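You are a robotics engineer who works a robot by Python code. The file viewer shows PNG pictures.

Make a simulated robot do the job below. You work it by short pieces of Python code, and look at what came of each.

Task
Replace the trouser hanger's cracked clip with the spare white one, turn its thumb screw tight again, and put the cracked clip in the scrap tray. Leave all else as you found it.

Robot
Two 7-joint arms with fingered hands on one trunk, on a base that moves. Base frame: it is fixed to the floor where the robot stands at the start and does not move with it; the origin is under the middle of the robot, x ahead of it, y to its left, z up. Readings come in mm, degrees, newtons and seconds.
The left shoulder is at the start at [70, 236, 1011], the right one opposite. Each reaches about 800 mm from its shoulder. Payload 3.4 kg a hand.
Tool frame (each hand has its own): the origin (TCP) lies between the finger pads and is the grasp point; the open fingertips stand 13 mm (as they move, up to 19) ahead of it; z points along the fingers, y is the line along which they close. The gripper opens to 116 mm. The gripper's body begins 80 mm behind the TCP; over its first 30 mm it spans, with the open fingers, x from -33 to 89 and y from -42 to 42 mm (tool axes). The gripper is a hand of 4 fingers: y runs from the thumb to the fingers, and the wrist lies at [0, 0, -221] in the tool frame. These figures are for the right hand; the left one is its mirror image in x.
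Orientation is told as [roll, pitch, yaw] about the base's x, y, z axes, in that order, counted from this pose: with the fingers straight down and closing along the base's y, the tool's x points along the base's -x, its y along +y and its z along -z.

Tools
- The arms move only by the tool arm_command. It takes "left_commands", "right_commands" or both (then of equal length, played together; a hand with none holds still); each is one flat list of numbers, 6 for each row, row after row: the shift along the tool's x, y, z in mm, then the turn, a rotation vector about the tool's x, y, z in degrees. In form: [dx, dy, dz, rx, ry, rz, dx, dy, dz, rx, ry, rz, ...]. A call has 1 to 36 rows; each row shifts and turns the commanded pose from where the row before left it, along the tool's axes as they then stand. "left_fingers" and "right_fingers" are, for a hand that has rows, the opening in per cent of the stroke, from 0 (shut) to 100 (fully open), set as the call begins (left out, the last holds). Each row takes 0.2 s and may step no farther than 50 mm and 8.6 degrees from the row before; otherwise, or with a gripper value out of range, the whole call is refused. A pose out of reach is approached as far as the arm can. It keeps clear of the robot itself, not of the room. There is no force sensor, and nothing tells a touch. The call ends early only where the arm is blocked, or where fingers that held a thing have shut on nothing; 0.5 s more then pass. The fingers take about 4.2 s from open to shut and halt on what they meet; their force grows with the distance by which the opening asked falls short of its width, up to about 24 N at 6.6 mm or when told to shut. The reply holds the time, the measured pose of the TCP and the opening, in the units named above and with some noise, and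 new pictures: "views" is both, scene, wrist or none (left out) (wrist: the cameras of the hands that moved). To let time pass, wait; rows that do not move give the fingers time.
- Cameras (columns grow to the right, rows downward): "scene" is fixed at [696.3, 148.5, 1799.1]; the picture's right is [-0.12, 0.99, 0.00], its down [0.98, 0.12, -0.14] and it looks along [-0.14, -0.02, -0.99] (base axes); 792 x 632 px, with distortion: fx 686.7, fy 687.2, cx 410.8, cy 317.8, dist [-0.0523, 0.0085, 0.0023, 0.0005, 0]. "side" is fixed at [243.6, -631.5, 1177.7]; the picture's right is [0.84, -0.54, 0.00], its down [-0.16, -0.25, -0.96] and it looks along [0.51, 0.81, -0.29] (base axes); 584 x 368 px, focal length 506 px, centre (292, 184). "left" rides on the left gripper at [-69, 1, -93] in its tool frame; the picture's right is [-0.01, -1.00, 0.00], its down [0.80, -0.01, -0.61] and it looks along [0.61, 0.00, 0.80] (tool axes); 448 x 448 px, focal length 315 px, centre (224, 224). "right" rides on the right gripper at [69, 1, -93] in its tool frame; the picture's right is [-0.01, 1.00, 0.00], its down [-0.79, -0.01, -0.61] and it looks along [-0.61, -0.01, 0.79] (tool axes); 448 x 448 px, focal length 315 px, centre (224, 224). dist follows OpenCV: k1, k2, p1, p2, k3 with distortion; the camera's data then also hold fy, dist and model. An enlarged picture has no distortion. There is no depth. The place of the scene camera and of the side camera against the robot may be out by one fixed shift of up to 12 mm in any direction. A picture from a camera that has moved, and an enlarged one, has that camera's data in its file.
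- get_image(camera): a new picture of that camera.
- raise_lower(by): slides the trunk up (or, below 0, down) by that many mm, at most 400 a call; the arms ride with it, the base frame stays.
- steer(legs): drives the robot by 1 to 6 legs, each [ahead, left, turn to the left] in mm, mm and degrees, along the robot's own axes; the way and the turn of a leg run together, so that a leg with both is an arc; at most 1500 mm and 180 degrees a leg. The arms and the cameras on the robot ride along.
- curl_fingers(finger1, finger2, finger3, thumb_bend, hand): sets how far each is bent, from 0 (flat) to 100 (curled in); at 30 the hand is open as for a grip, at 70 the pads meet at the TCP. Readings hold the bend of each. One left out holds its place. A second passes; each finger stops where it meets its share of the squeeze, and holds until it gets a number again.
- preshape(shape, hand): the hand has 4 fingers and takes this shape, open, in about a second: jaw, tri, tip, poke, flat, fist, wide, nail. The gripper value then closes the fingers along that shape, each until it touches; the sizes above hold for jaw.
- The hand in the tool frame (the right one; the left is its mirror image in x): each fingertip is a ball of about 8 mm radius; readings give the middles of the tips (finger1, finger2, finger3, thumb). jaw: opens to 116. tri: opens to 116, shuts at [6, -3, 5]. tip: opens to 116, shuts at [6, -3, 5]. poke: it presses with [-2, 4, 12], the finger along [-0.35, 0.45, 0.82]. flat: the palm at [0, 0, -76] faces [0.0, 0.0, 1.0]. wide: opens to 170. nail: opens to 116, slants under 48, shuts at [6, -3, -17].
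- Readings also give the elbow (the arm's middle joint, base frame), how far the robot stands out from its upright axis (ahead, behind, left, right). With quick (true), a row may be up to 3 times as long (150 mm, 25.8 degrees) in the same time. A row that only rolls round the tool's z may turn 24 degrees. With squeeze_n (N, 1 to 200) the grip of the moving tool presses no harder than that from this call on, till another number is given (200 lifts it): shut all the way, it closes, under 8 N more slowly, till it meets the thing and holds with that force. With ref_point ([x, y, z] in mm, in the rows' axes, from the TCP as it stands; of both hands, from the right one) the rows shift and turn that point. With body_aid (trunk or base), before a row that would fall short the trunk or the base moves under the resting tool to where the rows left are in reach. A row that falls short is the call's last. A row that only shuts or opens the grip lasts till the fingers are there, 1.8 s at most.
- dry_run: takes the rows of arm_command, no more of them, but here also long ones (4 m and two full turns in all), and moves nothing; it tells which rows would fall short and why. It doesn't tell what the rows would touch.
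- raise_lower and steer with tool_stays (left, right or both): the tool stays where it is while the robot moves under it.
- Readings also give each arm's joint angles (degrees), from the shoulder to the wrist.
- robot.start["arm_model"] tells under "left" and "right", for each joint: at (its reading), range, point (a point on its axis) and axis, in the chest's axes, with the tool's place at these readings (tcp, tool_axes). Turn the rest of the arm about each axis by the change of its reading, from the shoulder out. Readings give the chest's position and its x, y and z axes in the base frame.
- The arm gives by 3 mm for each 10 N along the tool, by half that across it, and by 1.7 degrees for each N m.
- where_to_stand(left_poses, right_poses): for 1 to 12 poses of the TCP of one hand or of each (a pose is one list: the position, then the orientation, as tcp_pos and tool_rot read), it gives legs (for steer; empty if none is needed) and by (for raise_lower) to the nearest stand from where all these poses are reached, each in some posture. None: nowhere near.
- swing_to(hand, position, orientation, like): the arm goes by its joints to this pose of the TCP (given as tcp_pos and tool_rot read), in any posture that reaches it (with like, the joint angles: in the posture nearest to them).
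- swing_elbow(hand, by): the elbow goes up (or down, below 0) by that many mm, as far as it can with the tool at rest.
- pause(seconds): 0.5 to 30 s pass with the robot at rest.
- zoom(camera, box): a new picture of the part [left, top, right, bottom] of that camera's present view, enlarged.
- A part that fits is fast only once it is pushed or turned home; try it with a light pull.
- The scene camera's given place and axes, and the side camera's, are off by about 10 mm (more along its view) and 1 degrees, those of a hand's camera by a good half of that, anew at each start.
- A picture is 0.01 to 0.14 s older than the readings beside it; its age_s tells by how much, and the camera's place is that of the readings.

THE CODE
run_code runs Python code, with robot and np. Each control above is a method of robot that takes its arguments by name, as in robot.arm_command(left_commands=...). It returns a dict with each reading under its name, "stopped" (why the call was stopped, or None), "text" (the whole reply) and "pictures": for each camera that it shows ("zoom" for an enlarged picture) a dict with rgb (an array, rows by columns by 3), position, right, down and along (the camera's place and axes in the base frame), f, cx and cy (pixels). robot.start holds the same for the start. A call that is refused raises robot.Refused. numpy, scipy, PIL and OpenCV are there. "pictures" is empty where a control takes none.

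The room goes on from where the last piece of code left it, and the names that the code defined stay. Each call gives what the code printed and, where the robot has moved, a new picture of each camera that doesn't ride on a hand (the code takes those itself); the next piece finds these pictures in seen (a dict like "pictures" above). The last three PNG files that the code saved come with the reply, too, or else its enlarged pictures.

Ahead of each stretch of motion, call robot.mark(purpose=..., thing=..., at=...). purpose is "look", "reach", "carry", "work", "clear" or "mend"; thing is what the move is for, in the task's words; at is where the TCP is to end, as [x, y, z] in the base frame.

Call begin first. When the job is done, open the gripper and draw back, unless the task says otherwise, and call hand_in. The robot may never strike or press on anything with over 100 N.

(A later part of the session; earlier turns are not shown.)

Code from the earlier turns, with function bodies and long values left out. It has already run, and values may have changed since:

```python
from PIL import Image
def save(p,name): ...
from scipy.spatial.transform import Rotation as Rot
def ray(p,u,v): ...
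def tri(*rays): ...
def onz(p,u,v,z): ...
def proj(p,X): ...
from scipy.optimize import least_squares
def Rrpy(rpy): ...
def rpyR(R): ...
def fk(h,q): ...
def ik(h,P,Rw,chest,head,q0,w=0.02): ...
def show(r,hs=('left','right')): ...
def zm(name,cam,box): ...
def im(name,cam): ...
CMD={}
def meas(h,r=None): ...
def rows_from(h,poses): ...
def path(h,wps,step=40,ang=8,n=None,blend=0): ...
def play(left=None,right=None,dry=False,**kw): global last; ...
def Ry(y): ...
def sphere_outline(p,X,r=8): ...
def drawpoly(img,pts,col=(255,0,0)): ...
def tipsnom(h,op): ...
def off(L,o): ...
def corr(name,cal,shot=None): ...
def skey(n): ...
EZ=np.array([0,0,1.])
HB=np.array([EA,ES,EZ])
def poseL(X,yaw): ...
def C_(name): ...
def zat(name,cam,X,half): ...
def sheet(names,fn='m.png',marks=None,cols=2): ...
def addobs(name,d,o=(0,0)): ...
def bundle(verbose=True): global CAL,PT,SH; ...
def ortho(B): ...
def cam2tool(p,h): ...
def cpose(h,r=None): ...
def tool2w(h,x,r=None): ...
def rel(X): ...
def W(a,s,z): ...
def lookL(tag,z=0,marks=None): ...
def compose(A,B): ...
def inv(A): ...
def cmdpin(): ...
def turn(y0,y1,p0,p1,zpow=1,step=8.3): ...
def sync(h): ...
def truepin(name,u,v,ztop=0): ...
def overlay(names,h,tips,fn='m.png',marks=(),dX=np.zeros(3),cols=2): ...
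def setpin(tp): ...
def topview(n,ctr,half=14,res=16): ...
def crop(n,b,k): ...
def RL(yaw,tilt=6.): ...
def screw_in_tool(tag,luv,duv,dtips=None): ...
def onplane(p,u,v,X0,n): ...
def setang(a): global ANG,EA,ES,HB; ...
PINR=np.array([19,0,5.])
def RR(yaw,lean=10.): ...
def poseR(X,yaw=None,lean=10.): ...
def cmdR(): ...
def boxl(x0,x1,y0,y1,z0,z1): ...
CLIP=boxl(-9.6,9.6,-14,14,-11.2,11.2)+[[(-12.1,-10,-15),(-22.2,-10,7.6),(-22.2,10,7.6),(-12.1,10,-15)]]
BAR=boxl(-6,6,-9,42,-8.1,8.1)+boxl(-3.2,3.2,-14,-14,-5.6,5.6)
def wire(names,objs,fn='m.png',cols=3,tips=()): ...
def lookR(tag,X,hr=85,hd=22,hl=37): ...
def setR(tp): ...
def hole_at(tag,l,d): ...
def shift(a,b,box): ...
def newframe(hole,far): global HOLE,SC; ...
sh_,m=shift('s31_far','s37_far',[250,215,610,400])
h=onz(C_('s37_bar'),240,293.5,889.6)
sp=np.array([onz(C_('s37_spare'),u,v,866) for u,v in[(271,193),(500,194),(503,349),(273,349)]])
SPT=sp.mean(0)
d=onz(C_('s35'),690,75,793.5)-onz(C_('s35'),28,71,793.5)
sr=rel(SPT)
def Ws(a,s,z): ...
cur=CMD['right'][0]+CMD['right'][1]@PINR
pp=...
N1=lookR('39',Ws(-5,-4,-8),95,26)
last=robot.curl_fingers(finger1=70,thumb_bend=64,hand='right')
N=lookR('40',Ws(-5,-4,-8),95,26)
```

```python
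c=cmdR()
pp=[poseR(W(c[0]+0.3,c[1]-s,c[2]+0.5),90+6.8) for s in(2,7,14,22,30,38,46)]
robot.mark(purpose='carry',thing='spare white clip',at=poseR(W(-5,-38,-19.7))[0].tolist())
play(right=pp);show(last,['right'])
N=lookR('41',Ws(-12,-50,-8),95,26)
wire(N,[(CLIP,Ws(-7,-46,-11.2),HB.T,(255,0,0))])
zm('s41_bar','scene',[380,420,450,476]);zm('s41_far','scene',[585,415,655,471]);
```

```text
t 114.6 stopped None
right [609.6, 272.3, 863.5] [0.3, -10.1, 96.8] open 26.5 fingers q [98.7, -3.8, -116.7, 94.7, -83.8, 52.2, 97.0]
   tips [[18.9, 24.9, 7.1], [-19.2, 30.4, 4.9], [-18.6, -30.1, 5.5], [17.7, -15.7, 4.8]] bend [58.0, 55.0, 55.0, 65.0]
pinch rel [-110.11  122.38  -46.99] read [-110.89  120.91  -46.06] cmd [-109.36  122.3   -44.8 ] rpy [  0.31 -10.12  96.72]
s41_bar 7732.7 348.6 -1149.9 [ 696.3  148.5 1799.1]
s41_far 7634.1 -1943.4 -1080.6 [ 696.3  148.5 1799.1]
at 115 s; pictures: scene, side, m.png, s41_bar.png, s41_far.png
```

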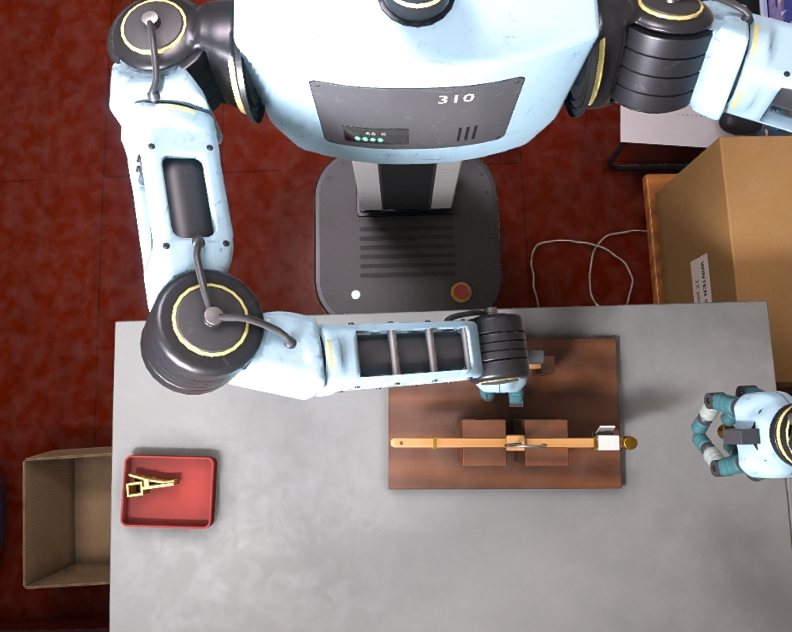

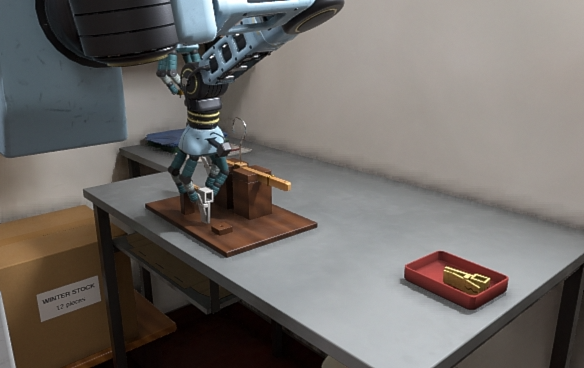

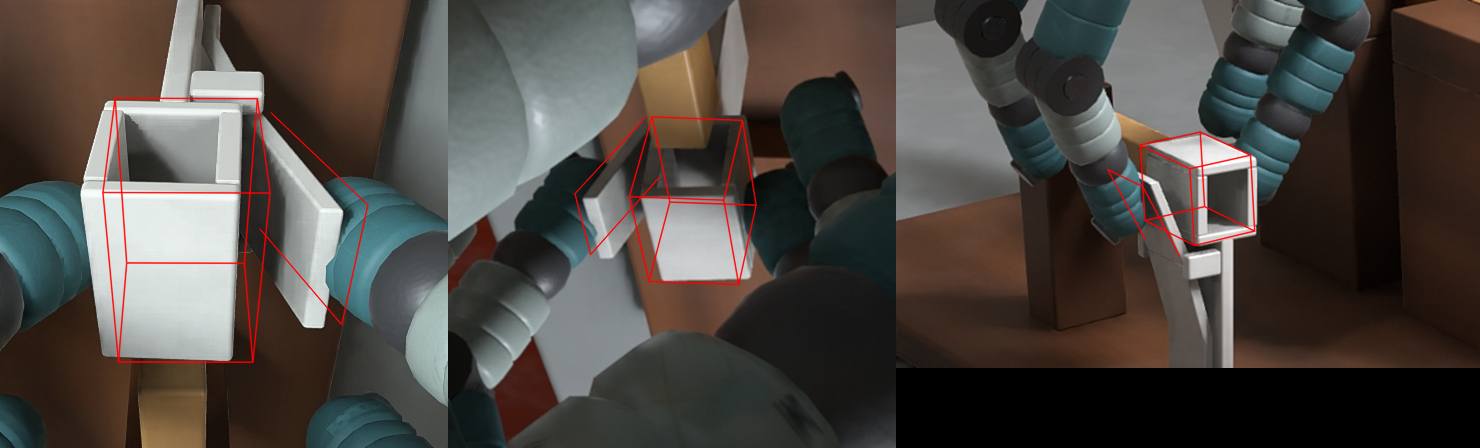

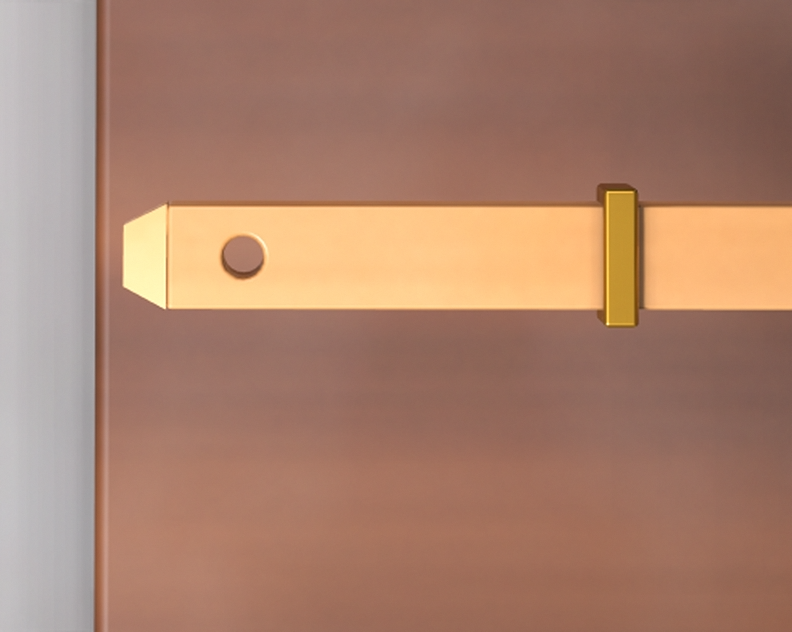

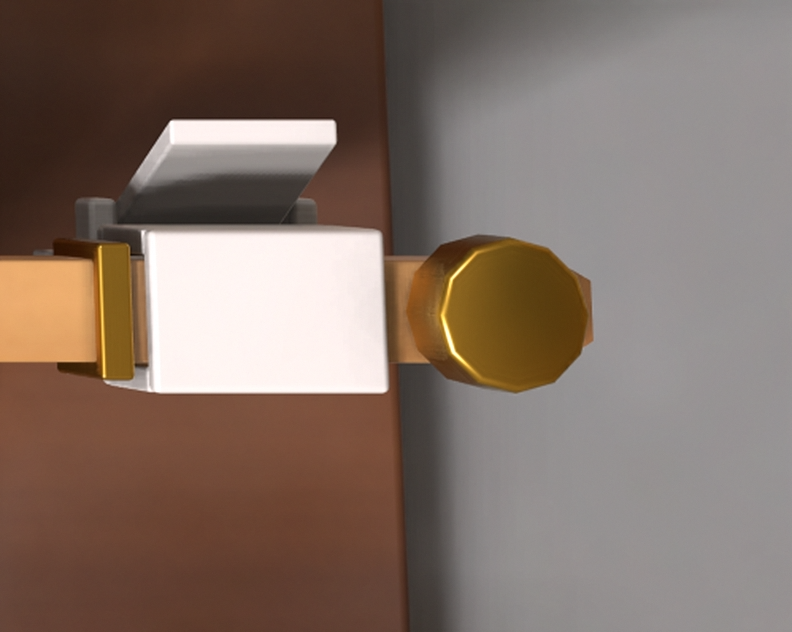

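```python
sh_,m=shift('s31_far','s41_far',[400,215,610,400])
newframe(onz(C_('s41_bar'),243.5,257,889.6),onz(C_('s41_far'),521+sh_[0],313+sh_[1],902.3))
CPT={'tef':(9.6,-14,11.2),'ten':(-9.6,-14,11.2),'tif':(9.6,14,11.2),'tin':(-9.6,14,11.2),'bef':(9.6,-14,-11.2),'ben':(-9.6,-14,-11.2),'le':(-22.2,-10,7.6),'li':(-22.2,10,7.6),'bif':(9.6,14,-11.2),'bin':(-9.6,14,-11.2)}
def fitclip(obs,X0):
    def f(x):
        B=HB.T@Rot.from_rotvec(np.radians(x[3:])).as_matrix()
        return np.concatenate([proj(C_(n),X0+x[:3]+B@np.array(CPT[k]))-uv for n,d in obs.items() for k,uv in d.items()])
    s=least_squares(f,np.zeros(6));print('clip at',rel(X0+s.x[:3]),'rot about a,s,z',s.x[3:],'rms px',np.sqrt(np.mean(s.fun**2)))
    return X0+s.x[:3],HB.T@Rot.from_rotvec(np.radians(s.x[3:])).as_matrix()
cw=fitclip({'r41':dict(tef=(81,191),ten=(241,193),tif=(101,357),tin=(235,361),bef=(104,100),ben=(242,102),le=(343,210),li=(323,328))},tool2w('right',PINR))
GR=compose(inv(cpose('right')),cw);print(GR[0])
def poseC(a,s,z): return compose((W(a,s,z),HB.T),inv(GR))
def cmdC(): return rel(compose(CMD['right'],GR)[0])
c=cmdC();print(c)
pp=path('right',[poseC(c[0],c[1]-10,c[2]+42),poseC(-95,30,8),poseC(-50,-50,10),poseC(0,-56,0),poseC(0,-38,-19.7)],step=32,blend=22)
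print([rel(compose(p,GR)[0]).round() for p in pp]);print(play(right=pp,dry=True))
```

```text
frame [731.32 146.88 901.3 ] 7.01910861143486
clip at [-104.12  123.49  -48.27] rot about a,s,z [0.4  3.24 0.31] rms px 0.9481618814360641
[18.73 -0.67  6.35]
[-103.36  123.39  -46.08]
[array([-103.,  116.,  -17.]), array([-102.,   96.,   -2.]), array([-99.,  68.,   3.]), array([-95.,  38.,   7.]), array([-84.,  11.,   8.]), array([-69., -16.,   9.]), array([-54., -40.,   9.]), array([-32., -52.,   6.]), array([ -7., -53.,  -1.]), array([ -0., -38., -20.])]
every row is in reach
right fingertips at the last pose, as now bent (base frame): [[709.0, 106.0, 878.0], [699.0, 142.0, 887.0], [759.0, 148.0, 889.0], [749.0, 111.0, 883.0]]
at 115 s; pictures: scene, side
```

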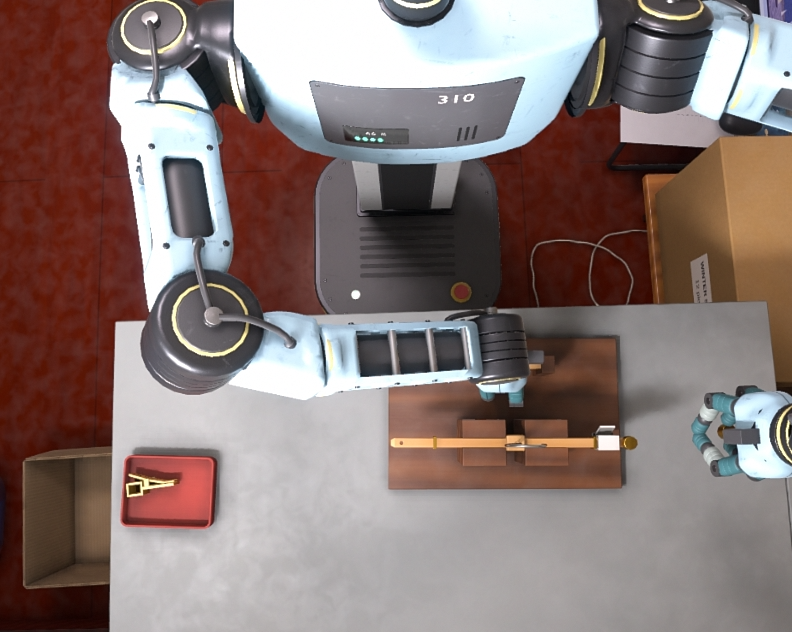

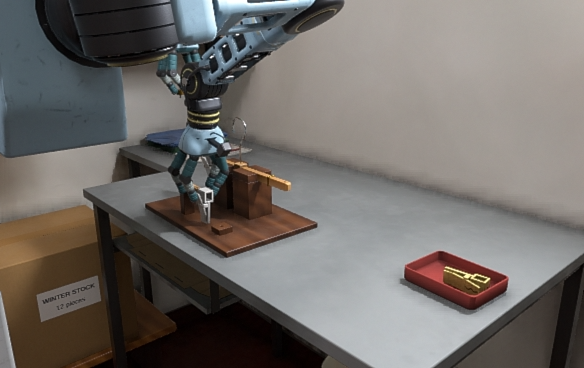

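```python
pp=pp[:-1]+[poseC(0,-45,-14),poseC(0,-40,-19),poseC(0,-37,-19.7)]
play(right=pp);show(last)
N=lookR('42',W(-2,-24,-18),110,22)
cw=compose(cpose('right'),GR);print(rel(cw[0]))
wire(N,[(CLIP,cw[0],cw[1],(255,0,0)),(BAR,W(0,0,-19.7),HB.T,(0,255,0))],fn='a.png')
sheet(N,cols=3)
```

```text
t 117.6 stopped None
left [672.6, 496.9, 1036.6] [0.1, 6.3, 99.2] open 9.5 tri q [122.2, 72.3, -115.6, 105.5, -74.3, 89.1, 32.0]
   tips [[-19.6, 14.0, 3.9], [19.3, 5.2, 4.1], [18.6, -6.1, 4.1], [-18.9, -14.2, 4.3]] bend [66.0, 71.0, 71.0, 65.0]
right [731.6, 125.4, 889.2] [-2.8, -9.7, 96.7] open 21.1 fingers q [105.2, 25.3, -122.1, 103.5, -81.6, 52.4, 74.4]
   tips [[18.9, 20.2, 6.6], [-19.2, 30.4, 4.9], [-18.6, -30.1, 5.5], [18.6, -17.2, 4.4]] bend [61.0, 55.0, 55.0, 64.0]
pinch rel [ -2.93 -39.42 -18.8 ] read [ -2.21 -39.25 -20.23] cmd [ -0.74 -37.49 -18.45] rpy [-2.85 -9.63 96.74]
[ -2.18 -38.94 -20.05]
at 118 s; pictures: scene, side, a.png, m.png
```

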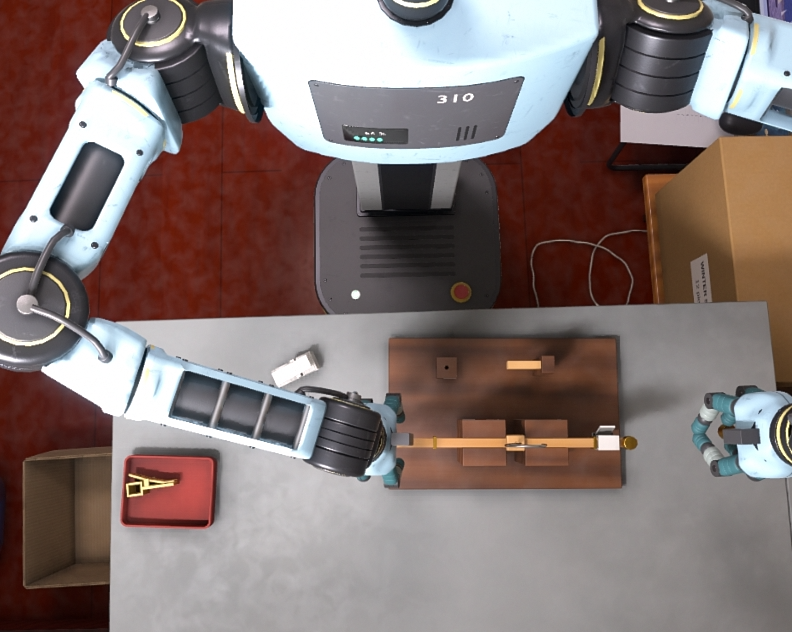

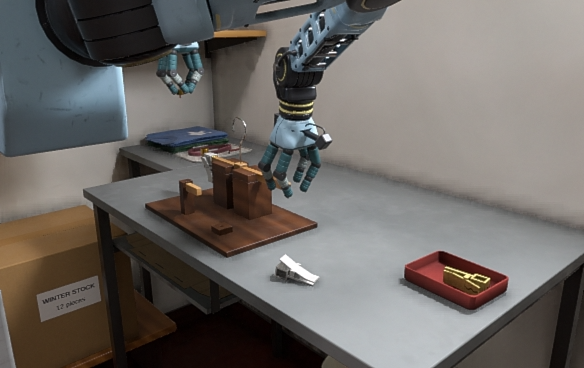

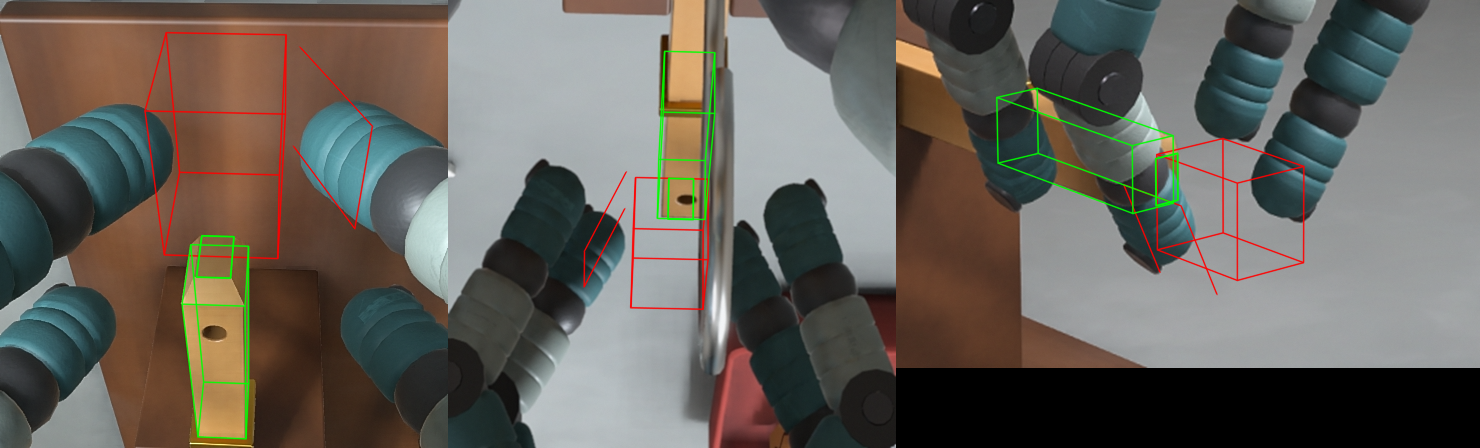

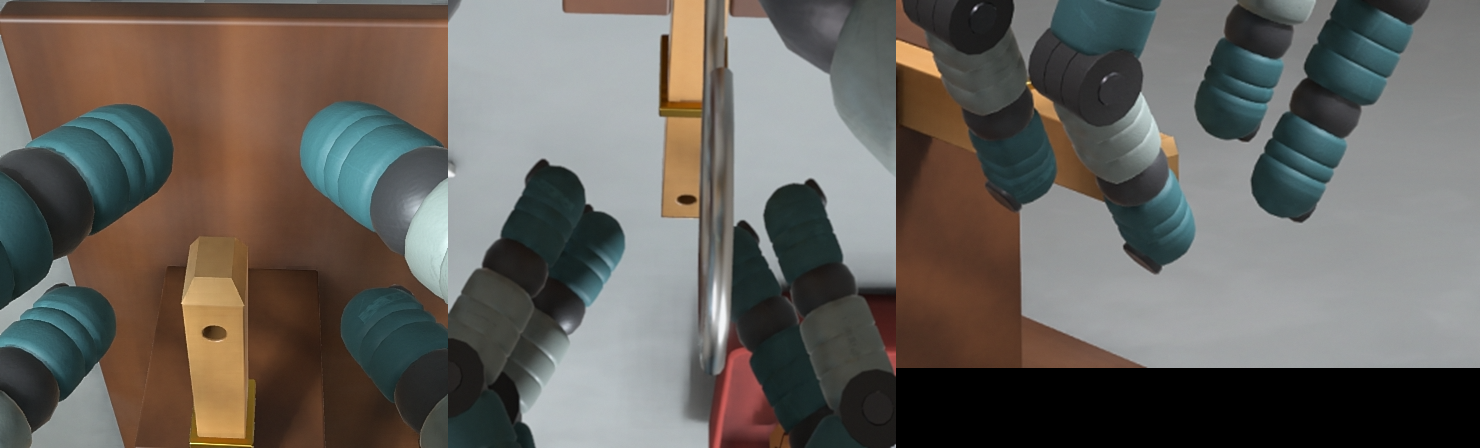

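```python
zm('s43','scene',[260,338,330,394]);zm('d43','side',[265,248,330,292]);
```

```text
s43 7727.1 1701.6 -226.6 [ 696.3  148.5 1799.1]
d43 4228.1 246.0 -535.3 [ 243.6 -631.5 1177.7]
at 118 s; pictures: s43.png, d43.png
```

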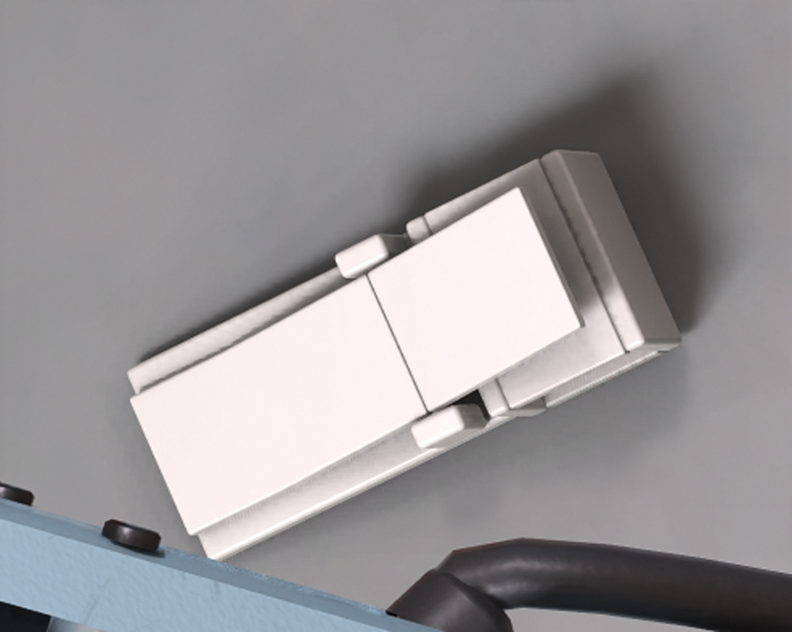

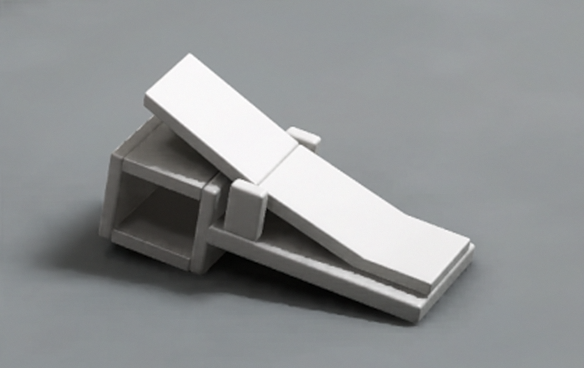

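```python
Q={'li':((521,187),(146,94)),'le':((582,325),(190,54)),'fj_i':((131,400),(431,285)),'fj_e':((192,534),(470,238)),'h_i':((366,274),(259,184)),'h_e':((427,411),(299,145)),'bj_i':((127,372),(421,308)),'bj_e':((210,558),(475,243)),'tin':((556,150),(112,152)),'lug_lo':((334,256),(262,198)),'lug_hi':((377,233),(233,186))}
QP={}
for k,(a,b) in Q.items():
    QP[k],e=tri(ray(C_('s43'),*a),ray(C_('d43'),*b));print(k,QP[k],e)
sv=sum(QP[a]-QP[b] for a,b in[('li','le'),('fj_i','fj_e'),('h_i','h_e'),('bj_i','bj_e')]);print(sv/np.linalg.norm(sv))
lv=QP['li']+QP['le']-QP['fj_i']-QP['fj_e'];lv[2]=0;lv/=np.linalg.norm(lv);print(lv)
def fitclip2(obs,X0,B0):
    def f(x):
        B=B0@Rot.from_rotvec(np.radians(x[3:])).as_matrix()
        return np.concatenate([proj(C_(n),X0+x[:3]+B@np.array(CPT[k]))-uv for n,d in obs.items() for k,uv in d.items()])
    s=least_squares(f,np.zeros(6));print('fit',s.x,'rms px',np.sqrt(np.mean(s.fun**2)))
    return X0+s.x[:3],B0@Rot.from_rotvec(np.radians(s.x[3:])).as_matrix()
B0=np.array([-EZ,np.cross(lv,-EZ),lv]).T
CT=fitclip2({'s43':dict(li=(521,187),le=(582,325),tin=(556,149),ten=(646,343),tif=(598,153),tef=(683,344)),'d43':dict(li=(146,94),le=(190,54),tin=(111,152),tif=(98,236),bif=(203,275),bin=(216,190))},QP['h_i'],B0)
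print(CT)
for k in QP: print(k,CT[1].T@(QP[k]-CT[0]))
pl_=CT[0]+CT[1][:,1]*11
for n,uv in[('back jaw tip low',(416,322)),('back jaw root low',(210,243)),('back jaw root top',(212,227))]:
    X=onplane(C_('d43'),*uv,pl_,CT[1][:,1]);print(n,CT[1].T@(X-CT[0]),X[2])
pl_=CT[0]+CT[1][:,1]*10
for n,uv in[('front knee top',(362,258)),('front knee low',(357,270)),('front root low',(268,208))]:
    X=onplane(C_('d43'),*uv,pl_,CT[1][:,1]);print(n,CT[1].T@(X-CT[0]),X[2])
print('sleeve edge z',(CT[0]+CT[1]@[9.6,0,-11.2])[2])
wire(['s43','d43'],[(CLIP,CT[0],CT[1],(255,0,0))])
```

```text
li [626.81  -6.22 815.09] [0.21, 0.21]
le [643.33   4.18 815.25] [0.12, 0.12]
fj_i [658.84 -57.07 787.59] [0.06, 0.06]
fj_e [675.3  -46.42 788.12] [0.04, 0.04]
h_i [639.54 -26.69 801.1 ] [0.17, 0.17]
h_e [655.91 -16.15 800.58] [0.11, 0.11]
bj_i [655.23 -58.81 784.59] [0.05, 0.05]
bj_e [678.08 -44.16 785.27] [0.08, 0.08]
tin [620.5   -4.08 803.61] [0.02, 0.02]
lug_lo [637.56 -31.16 800.6 ] [0.01, 0.01]
lug_hi [634.12 -25.94 801.85] [0.18, 0.18]
[-0.84 -0.54 -0.01]
[-0.53  0.85  0.  ]
fit [-2.21 22.18 -8.71 -0.36 -8.65 -0.07] rms px 1.145299592206291
(array([637.33,  -4.52, 792.39]), array([[-0.08, -0.84, -0.53],
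       [ 0.13, -0.54,  0.83],
       [-0.99, -0.  ,  0.15]]))
li [-21.82   9.74   7.6 ]
le [-21.97  -9.78   7.48]
fj_i [ -3.67  10.19 -55.95]
fj_e [ -4.14  -9.41 -55.77]
h_i [-11.61  10.07 -18.34]
h_e [-11.05  -9.4  -18.35]
bj_i [ -0.64  14.18 -55.93]
bj_e [ -1.26 -12.97 -55.8 ]
tin [-9.7  13.92 11.02]
lug_lo [-11.53  14.15 -21.08]
lug_hi [-11.82  14.22 -14.71]
back jaw tip low [  4.67  11.   -54.45] 779.5706657266671
back jaw root low [  3.91  11.   -10.71] 786.902884949317
back jaw root top [  0.36  11.   -10.63] 790.4235687121125
front knee top [ -3.94  10.   -41.4 ] 790.0437549480755
front knee low [ -1.05  10.   -40.8 ] 787.2836159748651
front root low [ -7.29  10.   -21.04] 796.4225552589228
sleeve edge z 781.2177136817244
at 118 s; pictures: m.png
```

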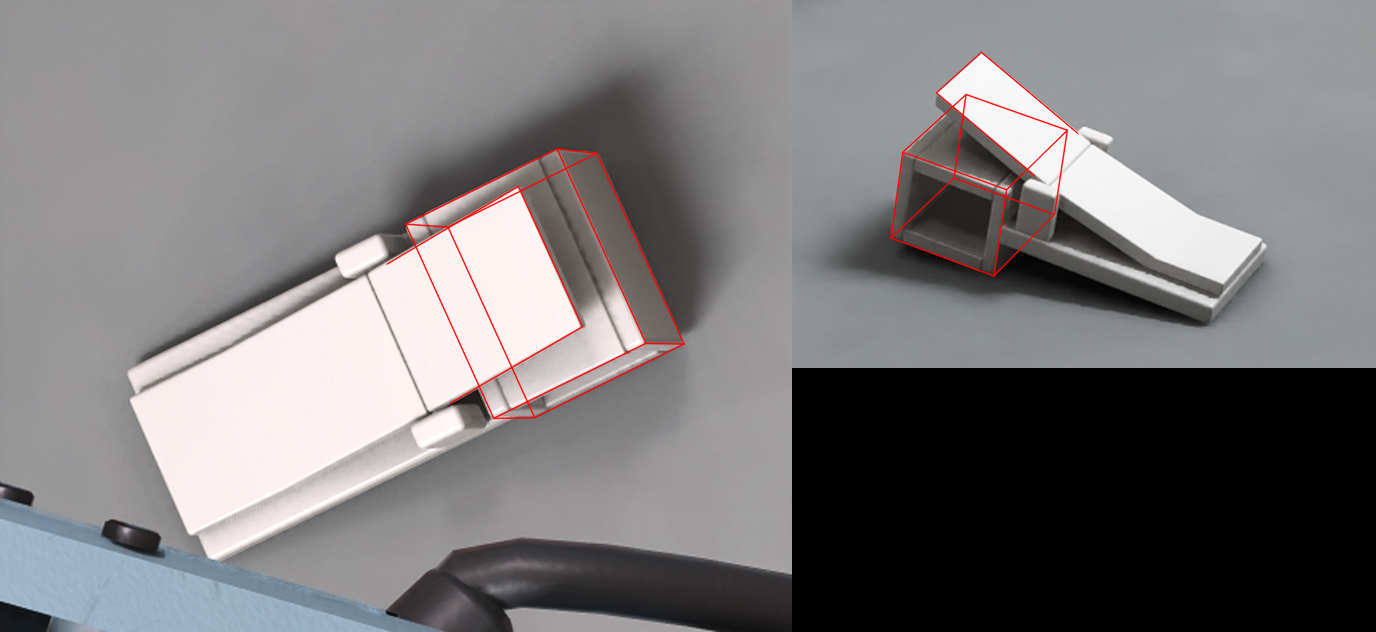

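```python
def grip_in_clip(lean,a=-8.0,z=-19.0):
    l=np.radians(lean);tz=np.array([np.cos(l),0,-np.sin(l)]);tx=np.array([np.sin(l),0,np.cos(l)])
    R=np.array([tx,np.cross(tz,tx),tz]).T;return np.array([a,0,z])-R@PINR,R
G=grip_in_clip(36)
PK=compose(CT,G);GR=inv(G)
print('pick',PK[0],rpyR(PK[1]),'pinch',PK[0]+PK[1]@PINR,'wrist',PK[0]+PK[1]@[0,0,-221])
for s in(-40,28):
    P,R=poseC(0,s,-19.7);print('insert',P,rpyR(R),'wrist',P+R@[0,0,-221])
print('chest front',[onz(seen['scene'],410,163,z) for z in(1050,1150,1250)],tri(ray(seen['scene'],275,135),ray(seen['side'],127,148)))
ch=np.array(last['chest position']);q=np.array([95,25,-110,100,-80,70,-130.])
for n,(P,R) in[('pick',PK),('pre',poseC(0,-40,-19.7)),('in',poseC(0,28,-19.7))]:
    q,e,el=ik('right',P,R,ch,8.56,q);print(n,q.round(),round(e,1),el.round())
pin=PK[0]+PK[1]@PINR
up=(PK[0]+[0,0,42],PK[1])
pp=path('right',[poseR(W(-8,-80,-5),120),poseR([680,15,900],215,15),poseR(pin+[0,0,80],285,25),up],step=40,ang=8.3,blend=0)
print(len(pp),play(right=pp+[PK],dry=True))
print(play(right=pp[::3]+[up,PK,up,poseC(-20,-90,0),poseC(0,-40,-19.7),poseC(0,28,-19.7)],dry=True))
```

```text
pick [655.92 -33.66 810.62] [  0.11 -27.35 -57.46] pinch [648.09 -21.36 797.44] wrist [ 600.95   51.72 1006.91]
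insert [713.17 104.35 850.17] [   0.     54.   -172.98] wrist [535.72  82.5  980.07]
insert [704.86 171.84 850.17] [   0.     54.   -172.98] wrist [527.41 149.99 980.07]
chest front [array([ 416.25,  114.48, 1050.  ]), array([ 453.64,  119.02, 1150.  ]), array([ 491.02,  123.56, 1250.  ])] (array([ 393.62,  -44.09, 1045.68]), [4.92, 4.92])
pick [  87.   32. -125.  122. -121.   88. -104.] 0.0 [ 648. -206. 1162.]
pre [  87.   15. -133.  123. -164.   90.   44.] 0.0 [ 661. -129. 1160.]
in [  88.   -1. -130.  112. -153.   90.   46.] 0.0 [ 654.  -56. 1166.]
26 every row is in reach
right fingertips at the last pose, as now bent (base frame): [[663.0, -12.0, 795.0], [689.0, -34.0, 814.0], [638.0, -66.0, 814.0], [632.0, -30.0, 796.0]]
every row is in reach
right fingertips at the last pose, as now bent (base frame): [[721.0, 153.0, 860.0], [700.0, 141.0, 830.0], [692.0, 200.0, 830.0], [716.0, 189.0, 861.0]]
at 118 s; pictures: scene, side
```

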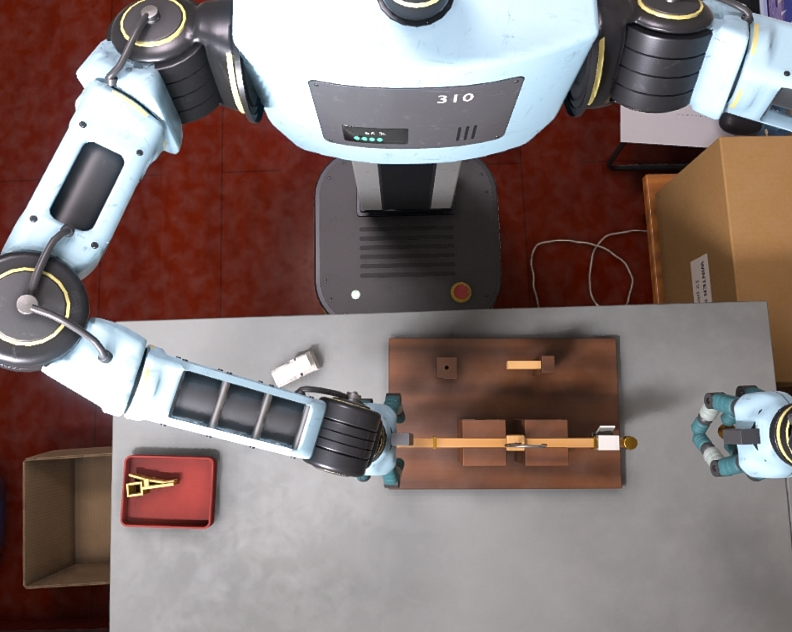

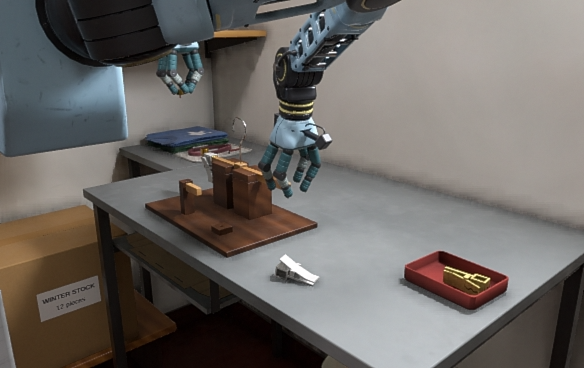

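```python
robot.mark(purpose='mend',thing='spare white clip',at=PK[0].tolist())
up=(PK[0]+[0,0,26],PK[1])
pp=path('right',[poseR(W(-6,-82,-3),116),poseR([680,15,900],215,15),poseR(pin+[0,0,75],285,25),up],step=30,ang=8.3)
play(right=pp+[up],right_fingers=35,squeeze_n=16);show(last,['right'])
def lookT(tag,X):
    zat('r'+tag,'right',X,100);zat('d'+tag,'side',X,34)
    print('pinch in clip frame',CT[1].T@(tool2w('right',PINR)-CT[0]),'read',CT[1].T@(meas('right')[0]+meas('right')[1]@PINR-CT[0]),'cmd',CT[1].T@(CMD['right'][0]+CMD['right'][1]@PINR-CT[0]))
    return ['r'+tag,'d'+tag]
LUG=boxl(-11.7,-1,10.6,14,-21,-14.7)+boxl(-11.7,-1,-14,-10.6,-21,-14.7)
N=lookT('44',pin+[0,0,10])
wire(N,[(CLIP+LUG,CT[0],CT[1],(255,0,0))],tips=[('right',t) for t in tipsnom('right',40.6)])
```

```text
t 123.5 stopped None
right [656.6, -36.0, 832.6] [0.2, -27.4, -57.5] open 40.6 jaw q [99.3, 27.3, -132.2, 125.5, -113.4, 81.3, -100.9]
   tips [[18.7, 29.0, 5.3], [-18.7, 28.2, 5.5], [-18.7, -28.0, 4.3], [19.2, -28.3, 4.6]] bend [56.0, 56.0, 56.0, 56.0]
pinch in clip frame [-29.32   2.07 -15.89] read [-30.08   0.64 -18.02] cmd [-33.7   -0.04 -15.09]
at 124 s; pictures: scene, side, m.png
```

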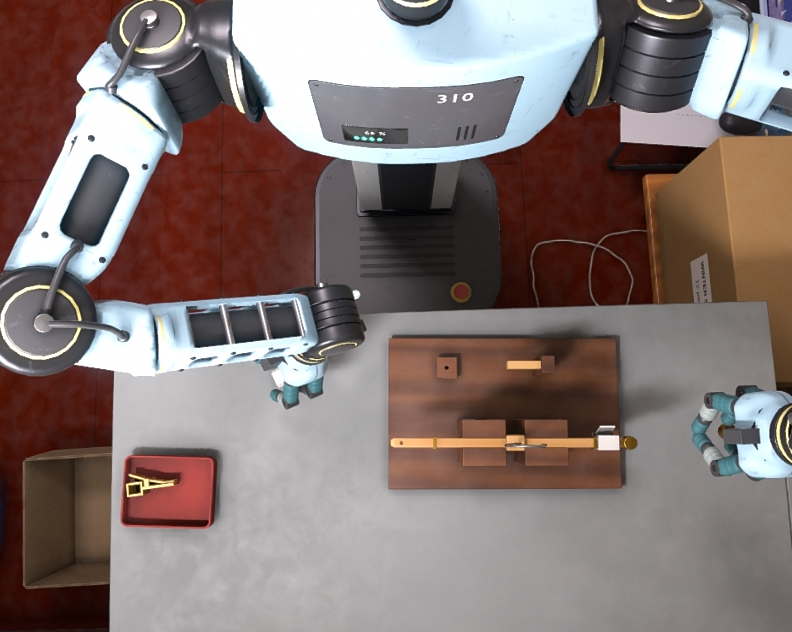

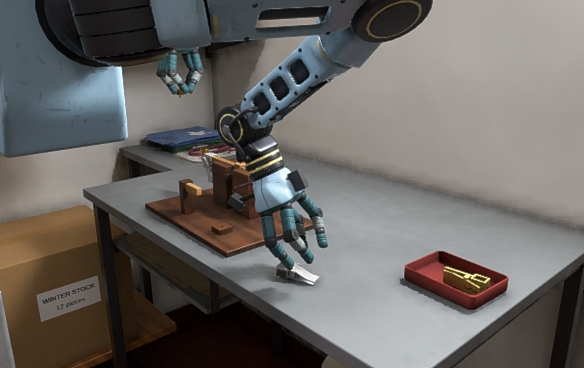

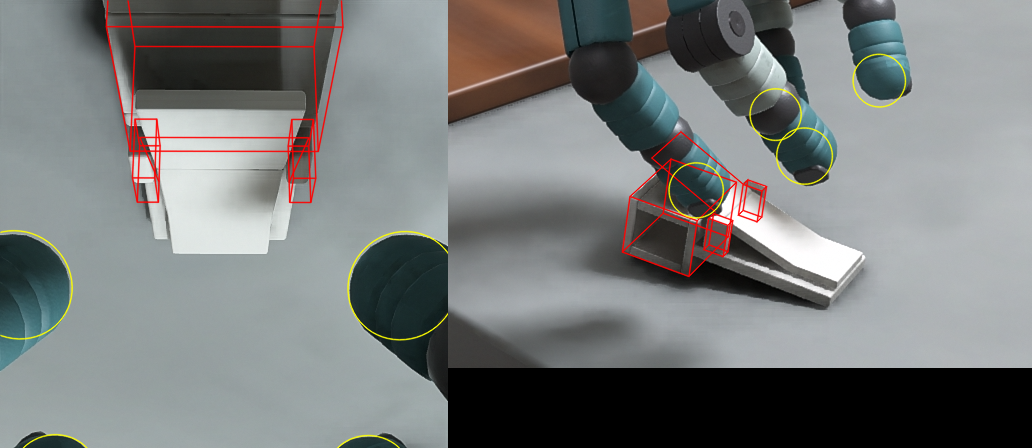

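```python
def cmdT(): return CT[1].T@(CMD['right'][0]+CMD['right'][1]@PINR-CT[0])
def setT(tp): CMD['right']=(CMD['right'][0]+CT[1]@(np.array(tp,float)-cmdT()),CMD['right'][1])
setT([-31.5,1.0,-16.8])
play(right=[(PK[0]+[0,0,z],PK[1]) for z in(14,6,1.5,0)]);show(last,['right'])
N=lookT('45',pin)
wire(N,[(CLIP+LUG,CT[0],CT[1],(255,0,0))],tips=[('right',t) for t in tipsnom('right',40.6)])
zat('d45b','side',pin,22);Image.fromarray(crop('r45',[0,0,448,448],2)).save('a.png');Image.fromarray(crop('d45b',[0,0,584,368],2)).save('b.png')
```

```text
t 124.6 stopped None
right [654.6, -32.3, 812.3] [0.0, -27.3, -57.6] open 40.6 jaw q [92.9, 27.4, -130.5, 122.2, -117.3, 82.8, -101.2]
   tips [[18.7, 29.0, 5.3], [-18.7, 28.2, 5.5], [-18.7, -28.0, 4.3], [19.2, -28.3, 4.6]] bend [56.0, 56.0, 56.0, 56.0]
pinch in clip frame [ -8.58   0.26 -17.87] read [ -9.4    0.35 -16.9 ] cmd [ -8.  -0. -19.]
at 125 s; pictures: scene, side, m.png, a.png, b.png
```

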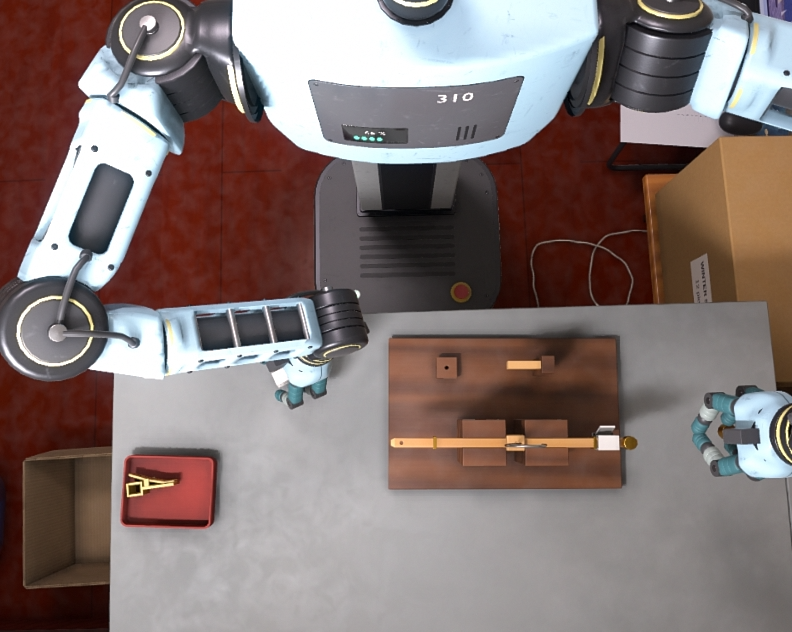

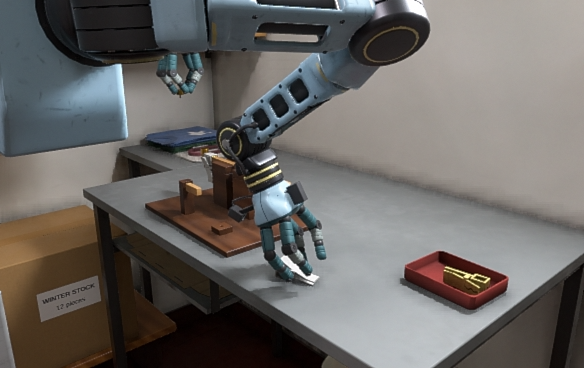

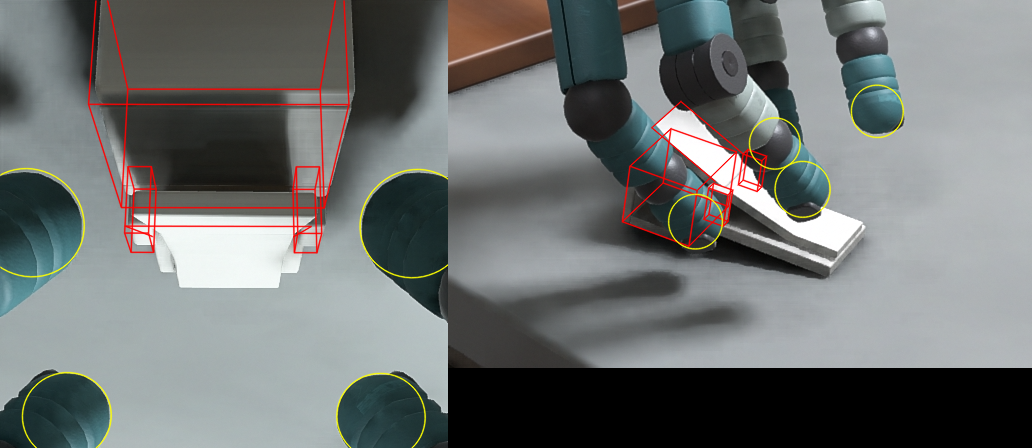

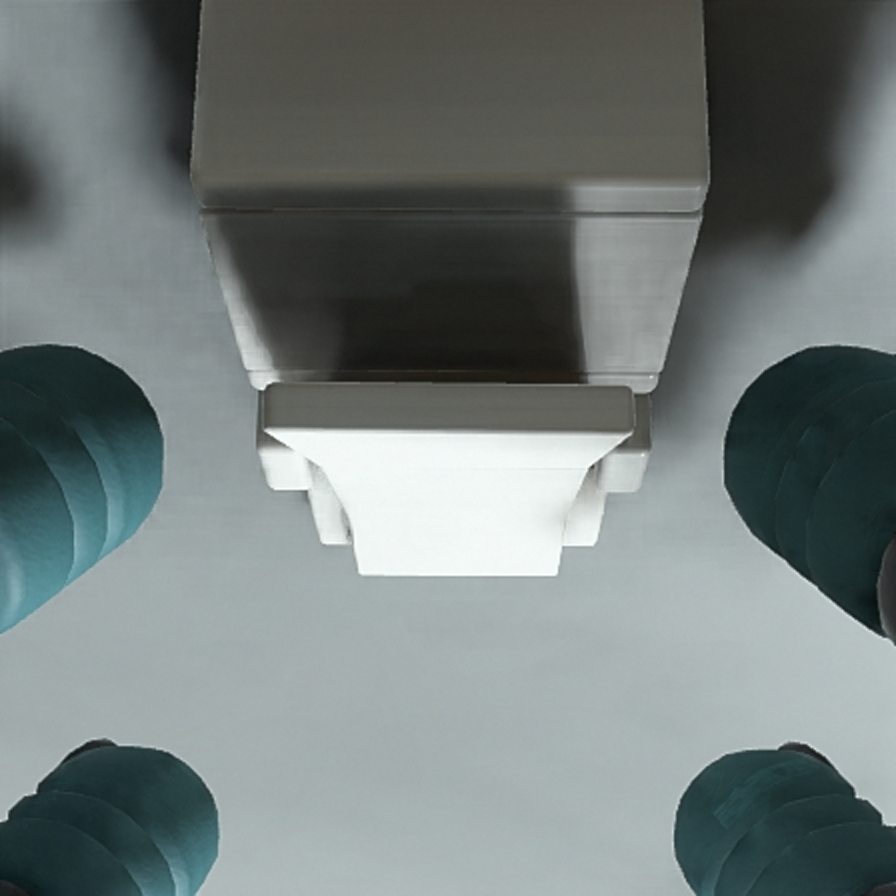

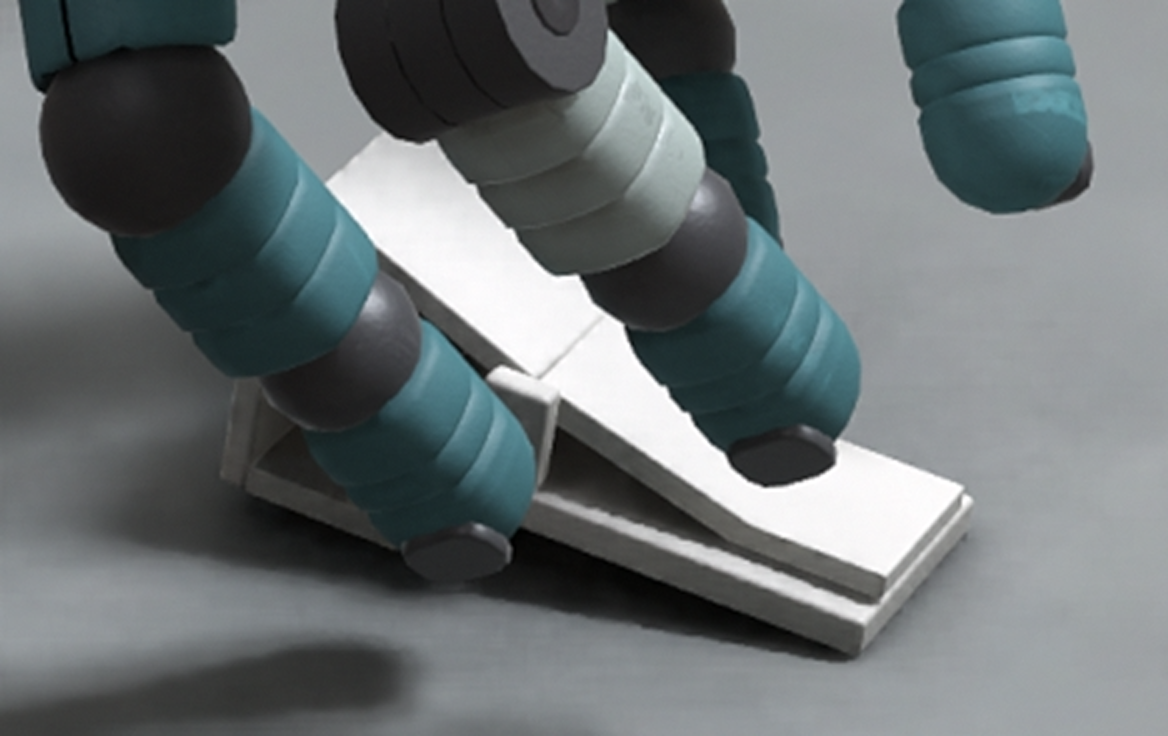

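```python
setT([-9.6,0.6,-18.4])
tg=compose(CT,grip_in_clip(36,-7.4,-18.8))
play(right=[tg]*6,right_fingers=0);show(last,['right'])
N1=lookT('46',pin)
play(right=[(tg[0]+[0,0,z],tg[1]) for z in(4,12,22,32)]);show(last,['right'])
N=lookT('47',pin+[0,0,32])
sheet(N1+N)
```

```text
t 126.3 stopped None
right [655.1, -31.3, 809.0] [0.0, -27.3, -57.6] open 18.1 jaw q [92.5, 27.2, -130.6, 121.7, -117.6, 82.6, -101.2]
   tips [[19.5, 21.5, 5.5], [-19.6, 7.3, 4.6], [-19.0, -7.3, 5.5], [18.3, -22.3, 3.9]] bend [61.0, 70.0, 70.0, 60.0]
pinch in clip frame [ -5.96  -0.31 -16.73] read [ -6.05  -0.6  -16.83] cmd [ -7.4  -0.  -18.8]
t 127.6 stopped None
right [654.2, -32.8, 841.7] [0.1, -27.3, -57.6] open 17.5 jaw q [96.9, 29.6, -128.4, 126.2, -114.0, 85.1, -102.2]
   tips [[19.1, 17.8, 4.0], [-18.4, 4.6, 4.5], [-18.9, -4.6, 3.9], [18.5, -20.0, 3.3]] bend [63.0, 72.0, 72.0, 61.0]
pinch in clip frame [-38.6    0.1  -12.06] read [-38.5    0.9  -12.68] cmd [-39.04  -0.05 -13.99]
at 128 s; pictures: scene, side, m.png
```

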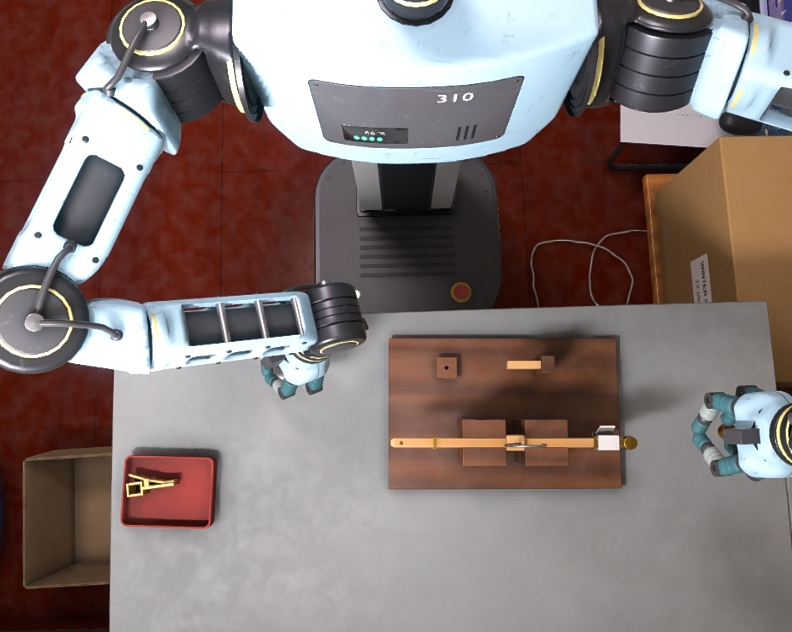

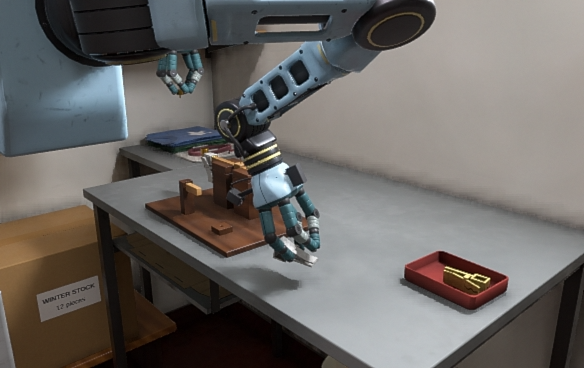

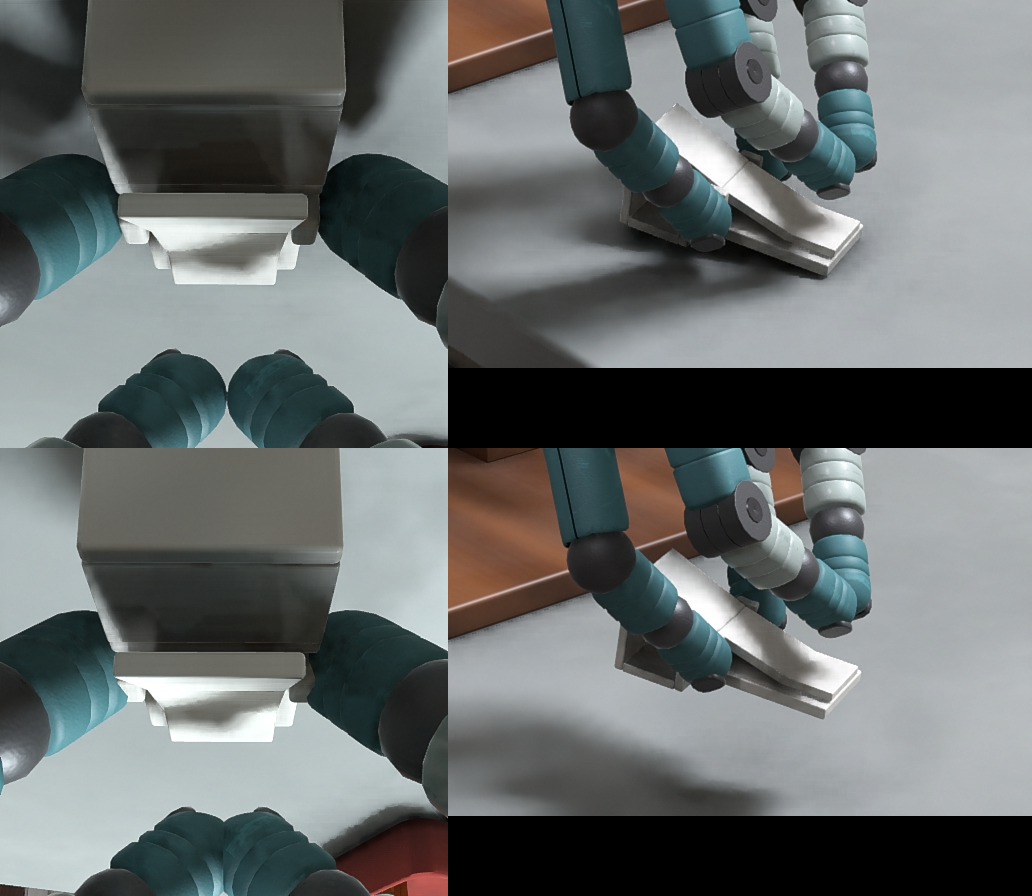

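```python
zat('r47b','right',tool2w('right',PINR)+CT[1]@[4,0,12],115)
Image.fromarray(crop('r47b',[0,0,448,448],2)).save('a.png')
zat('d47b','side',tool2w('right',PINR),24);Image.fromarray(crop('d47b',[0,0,584,368],2)).save('b.png')
```

```text
at 128 s; pictures: a.png, b.png
```

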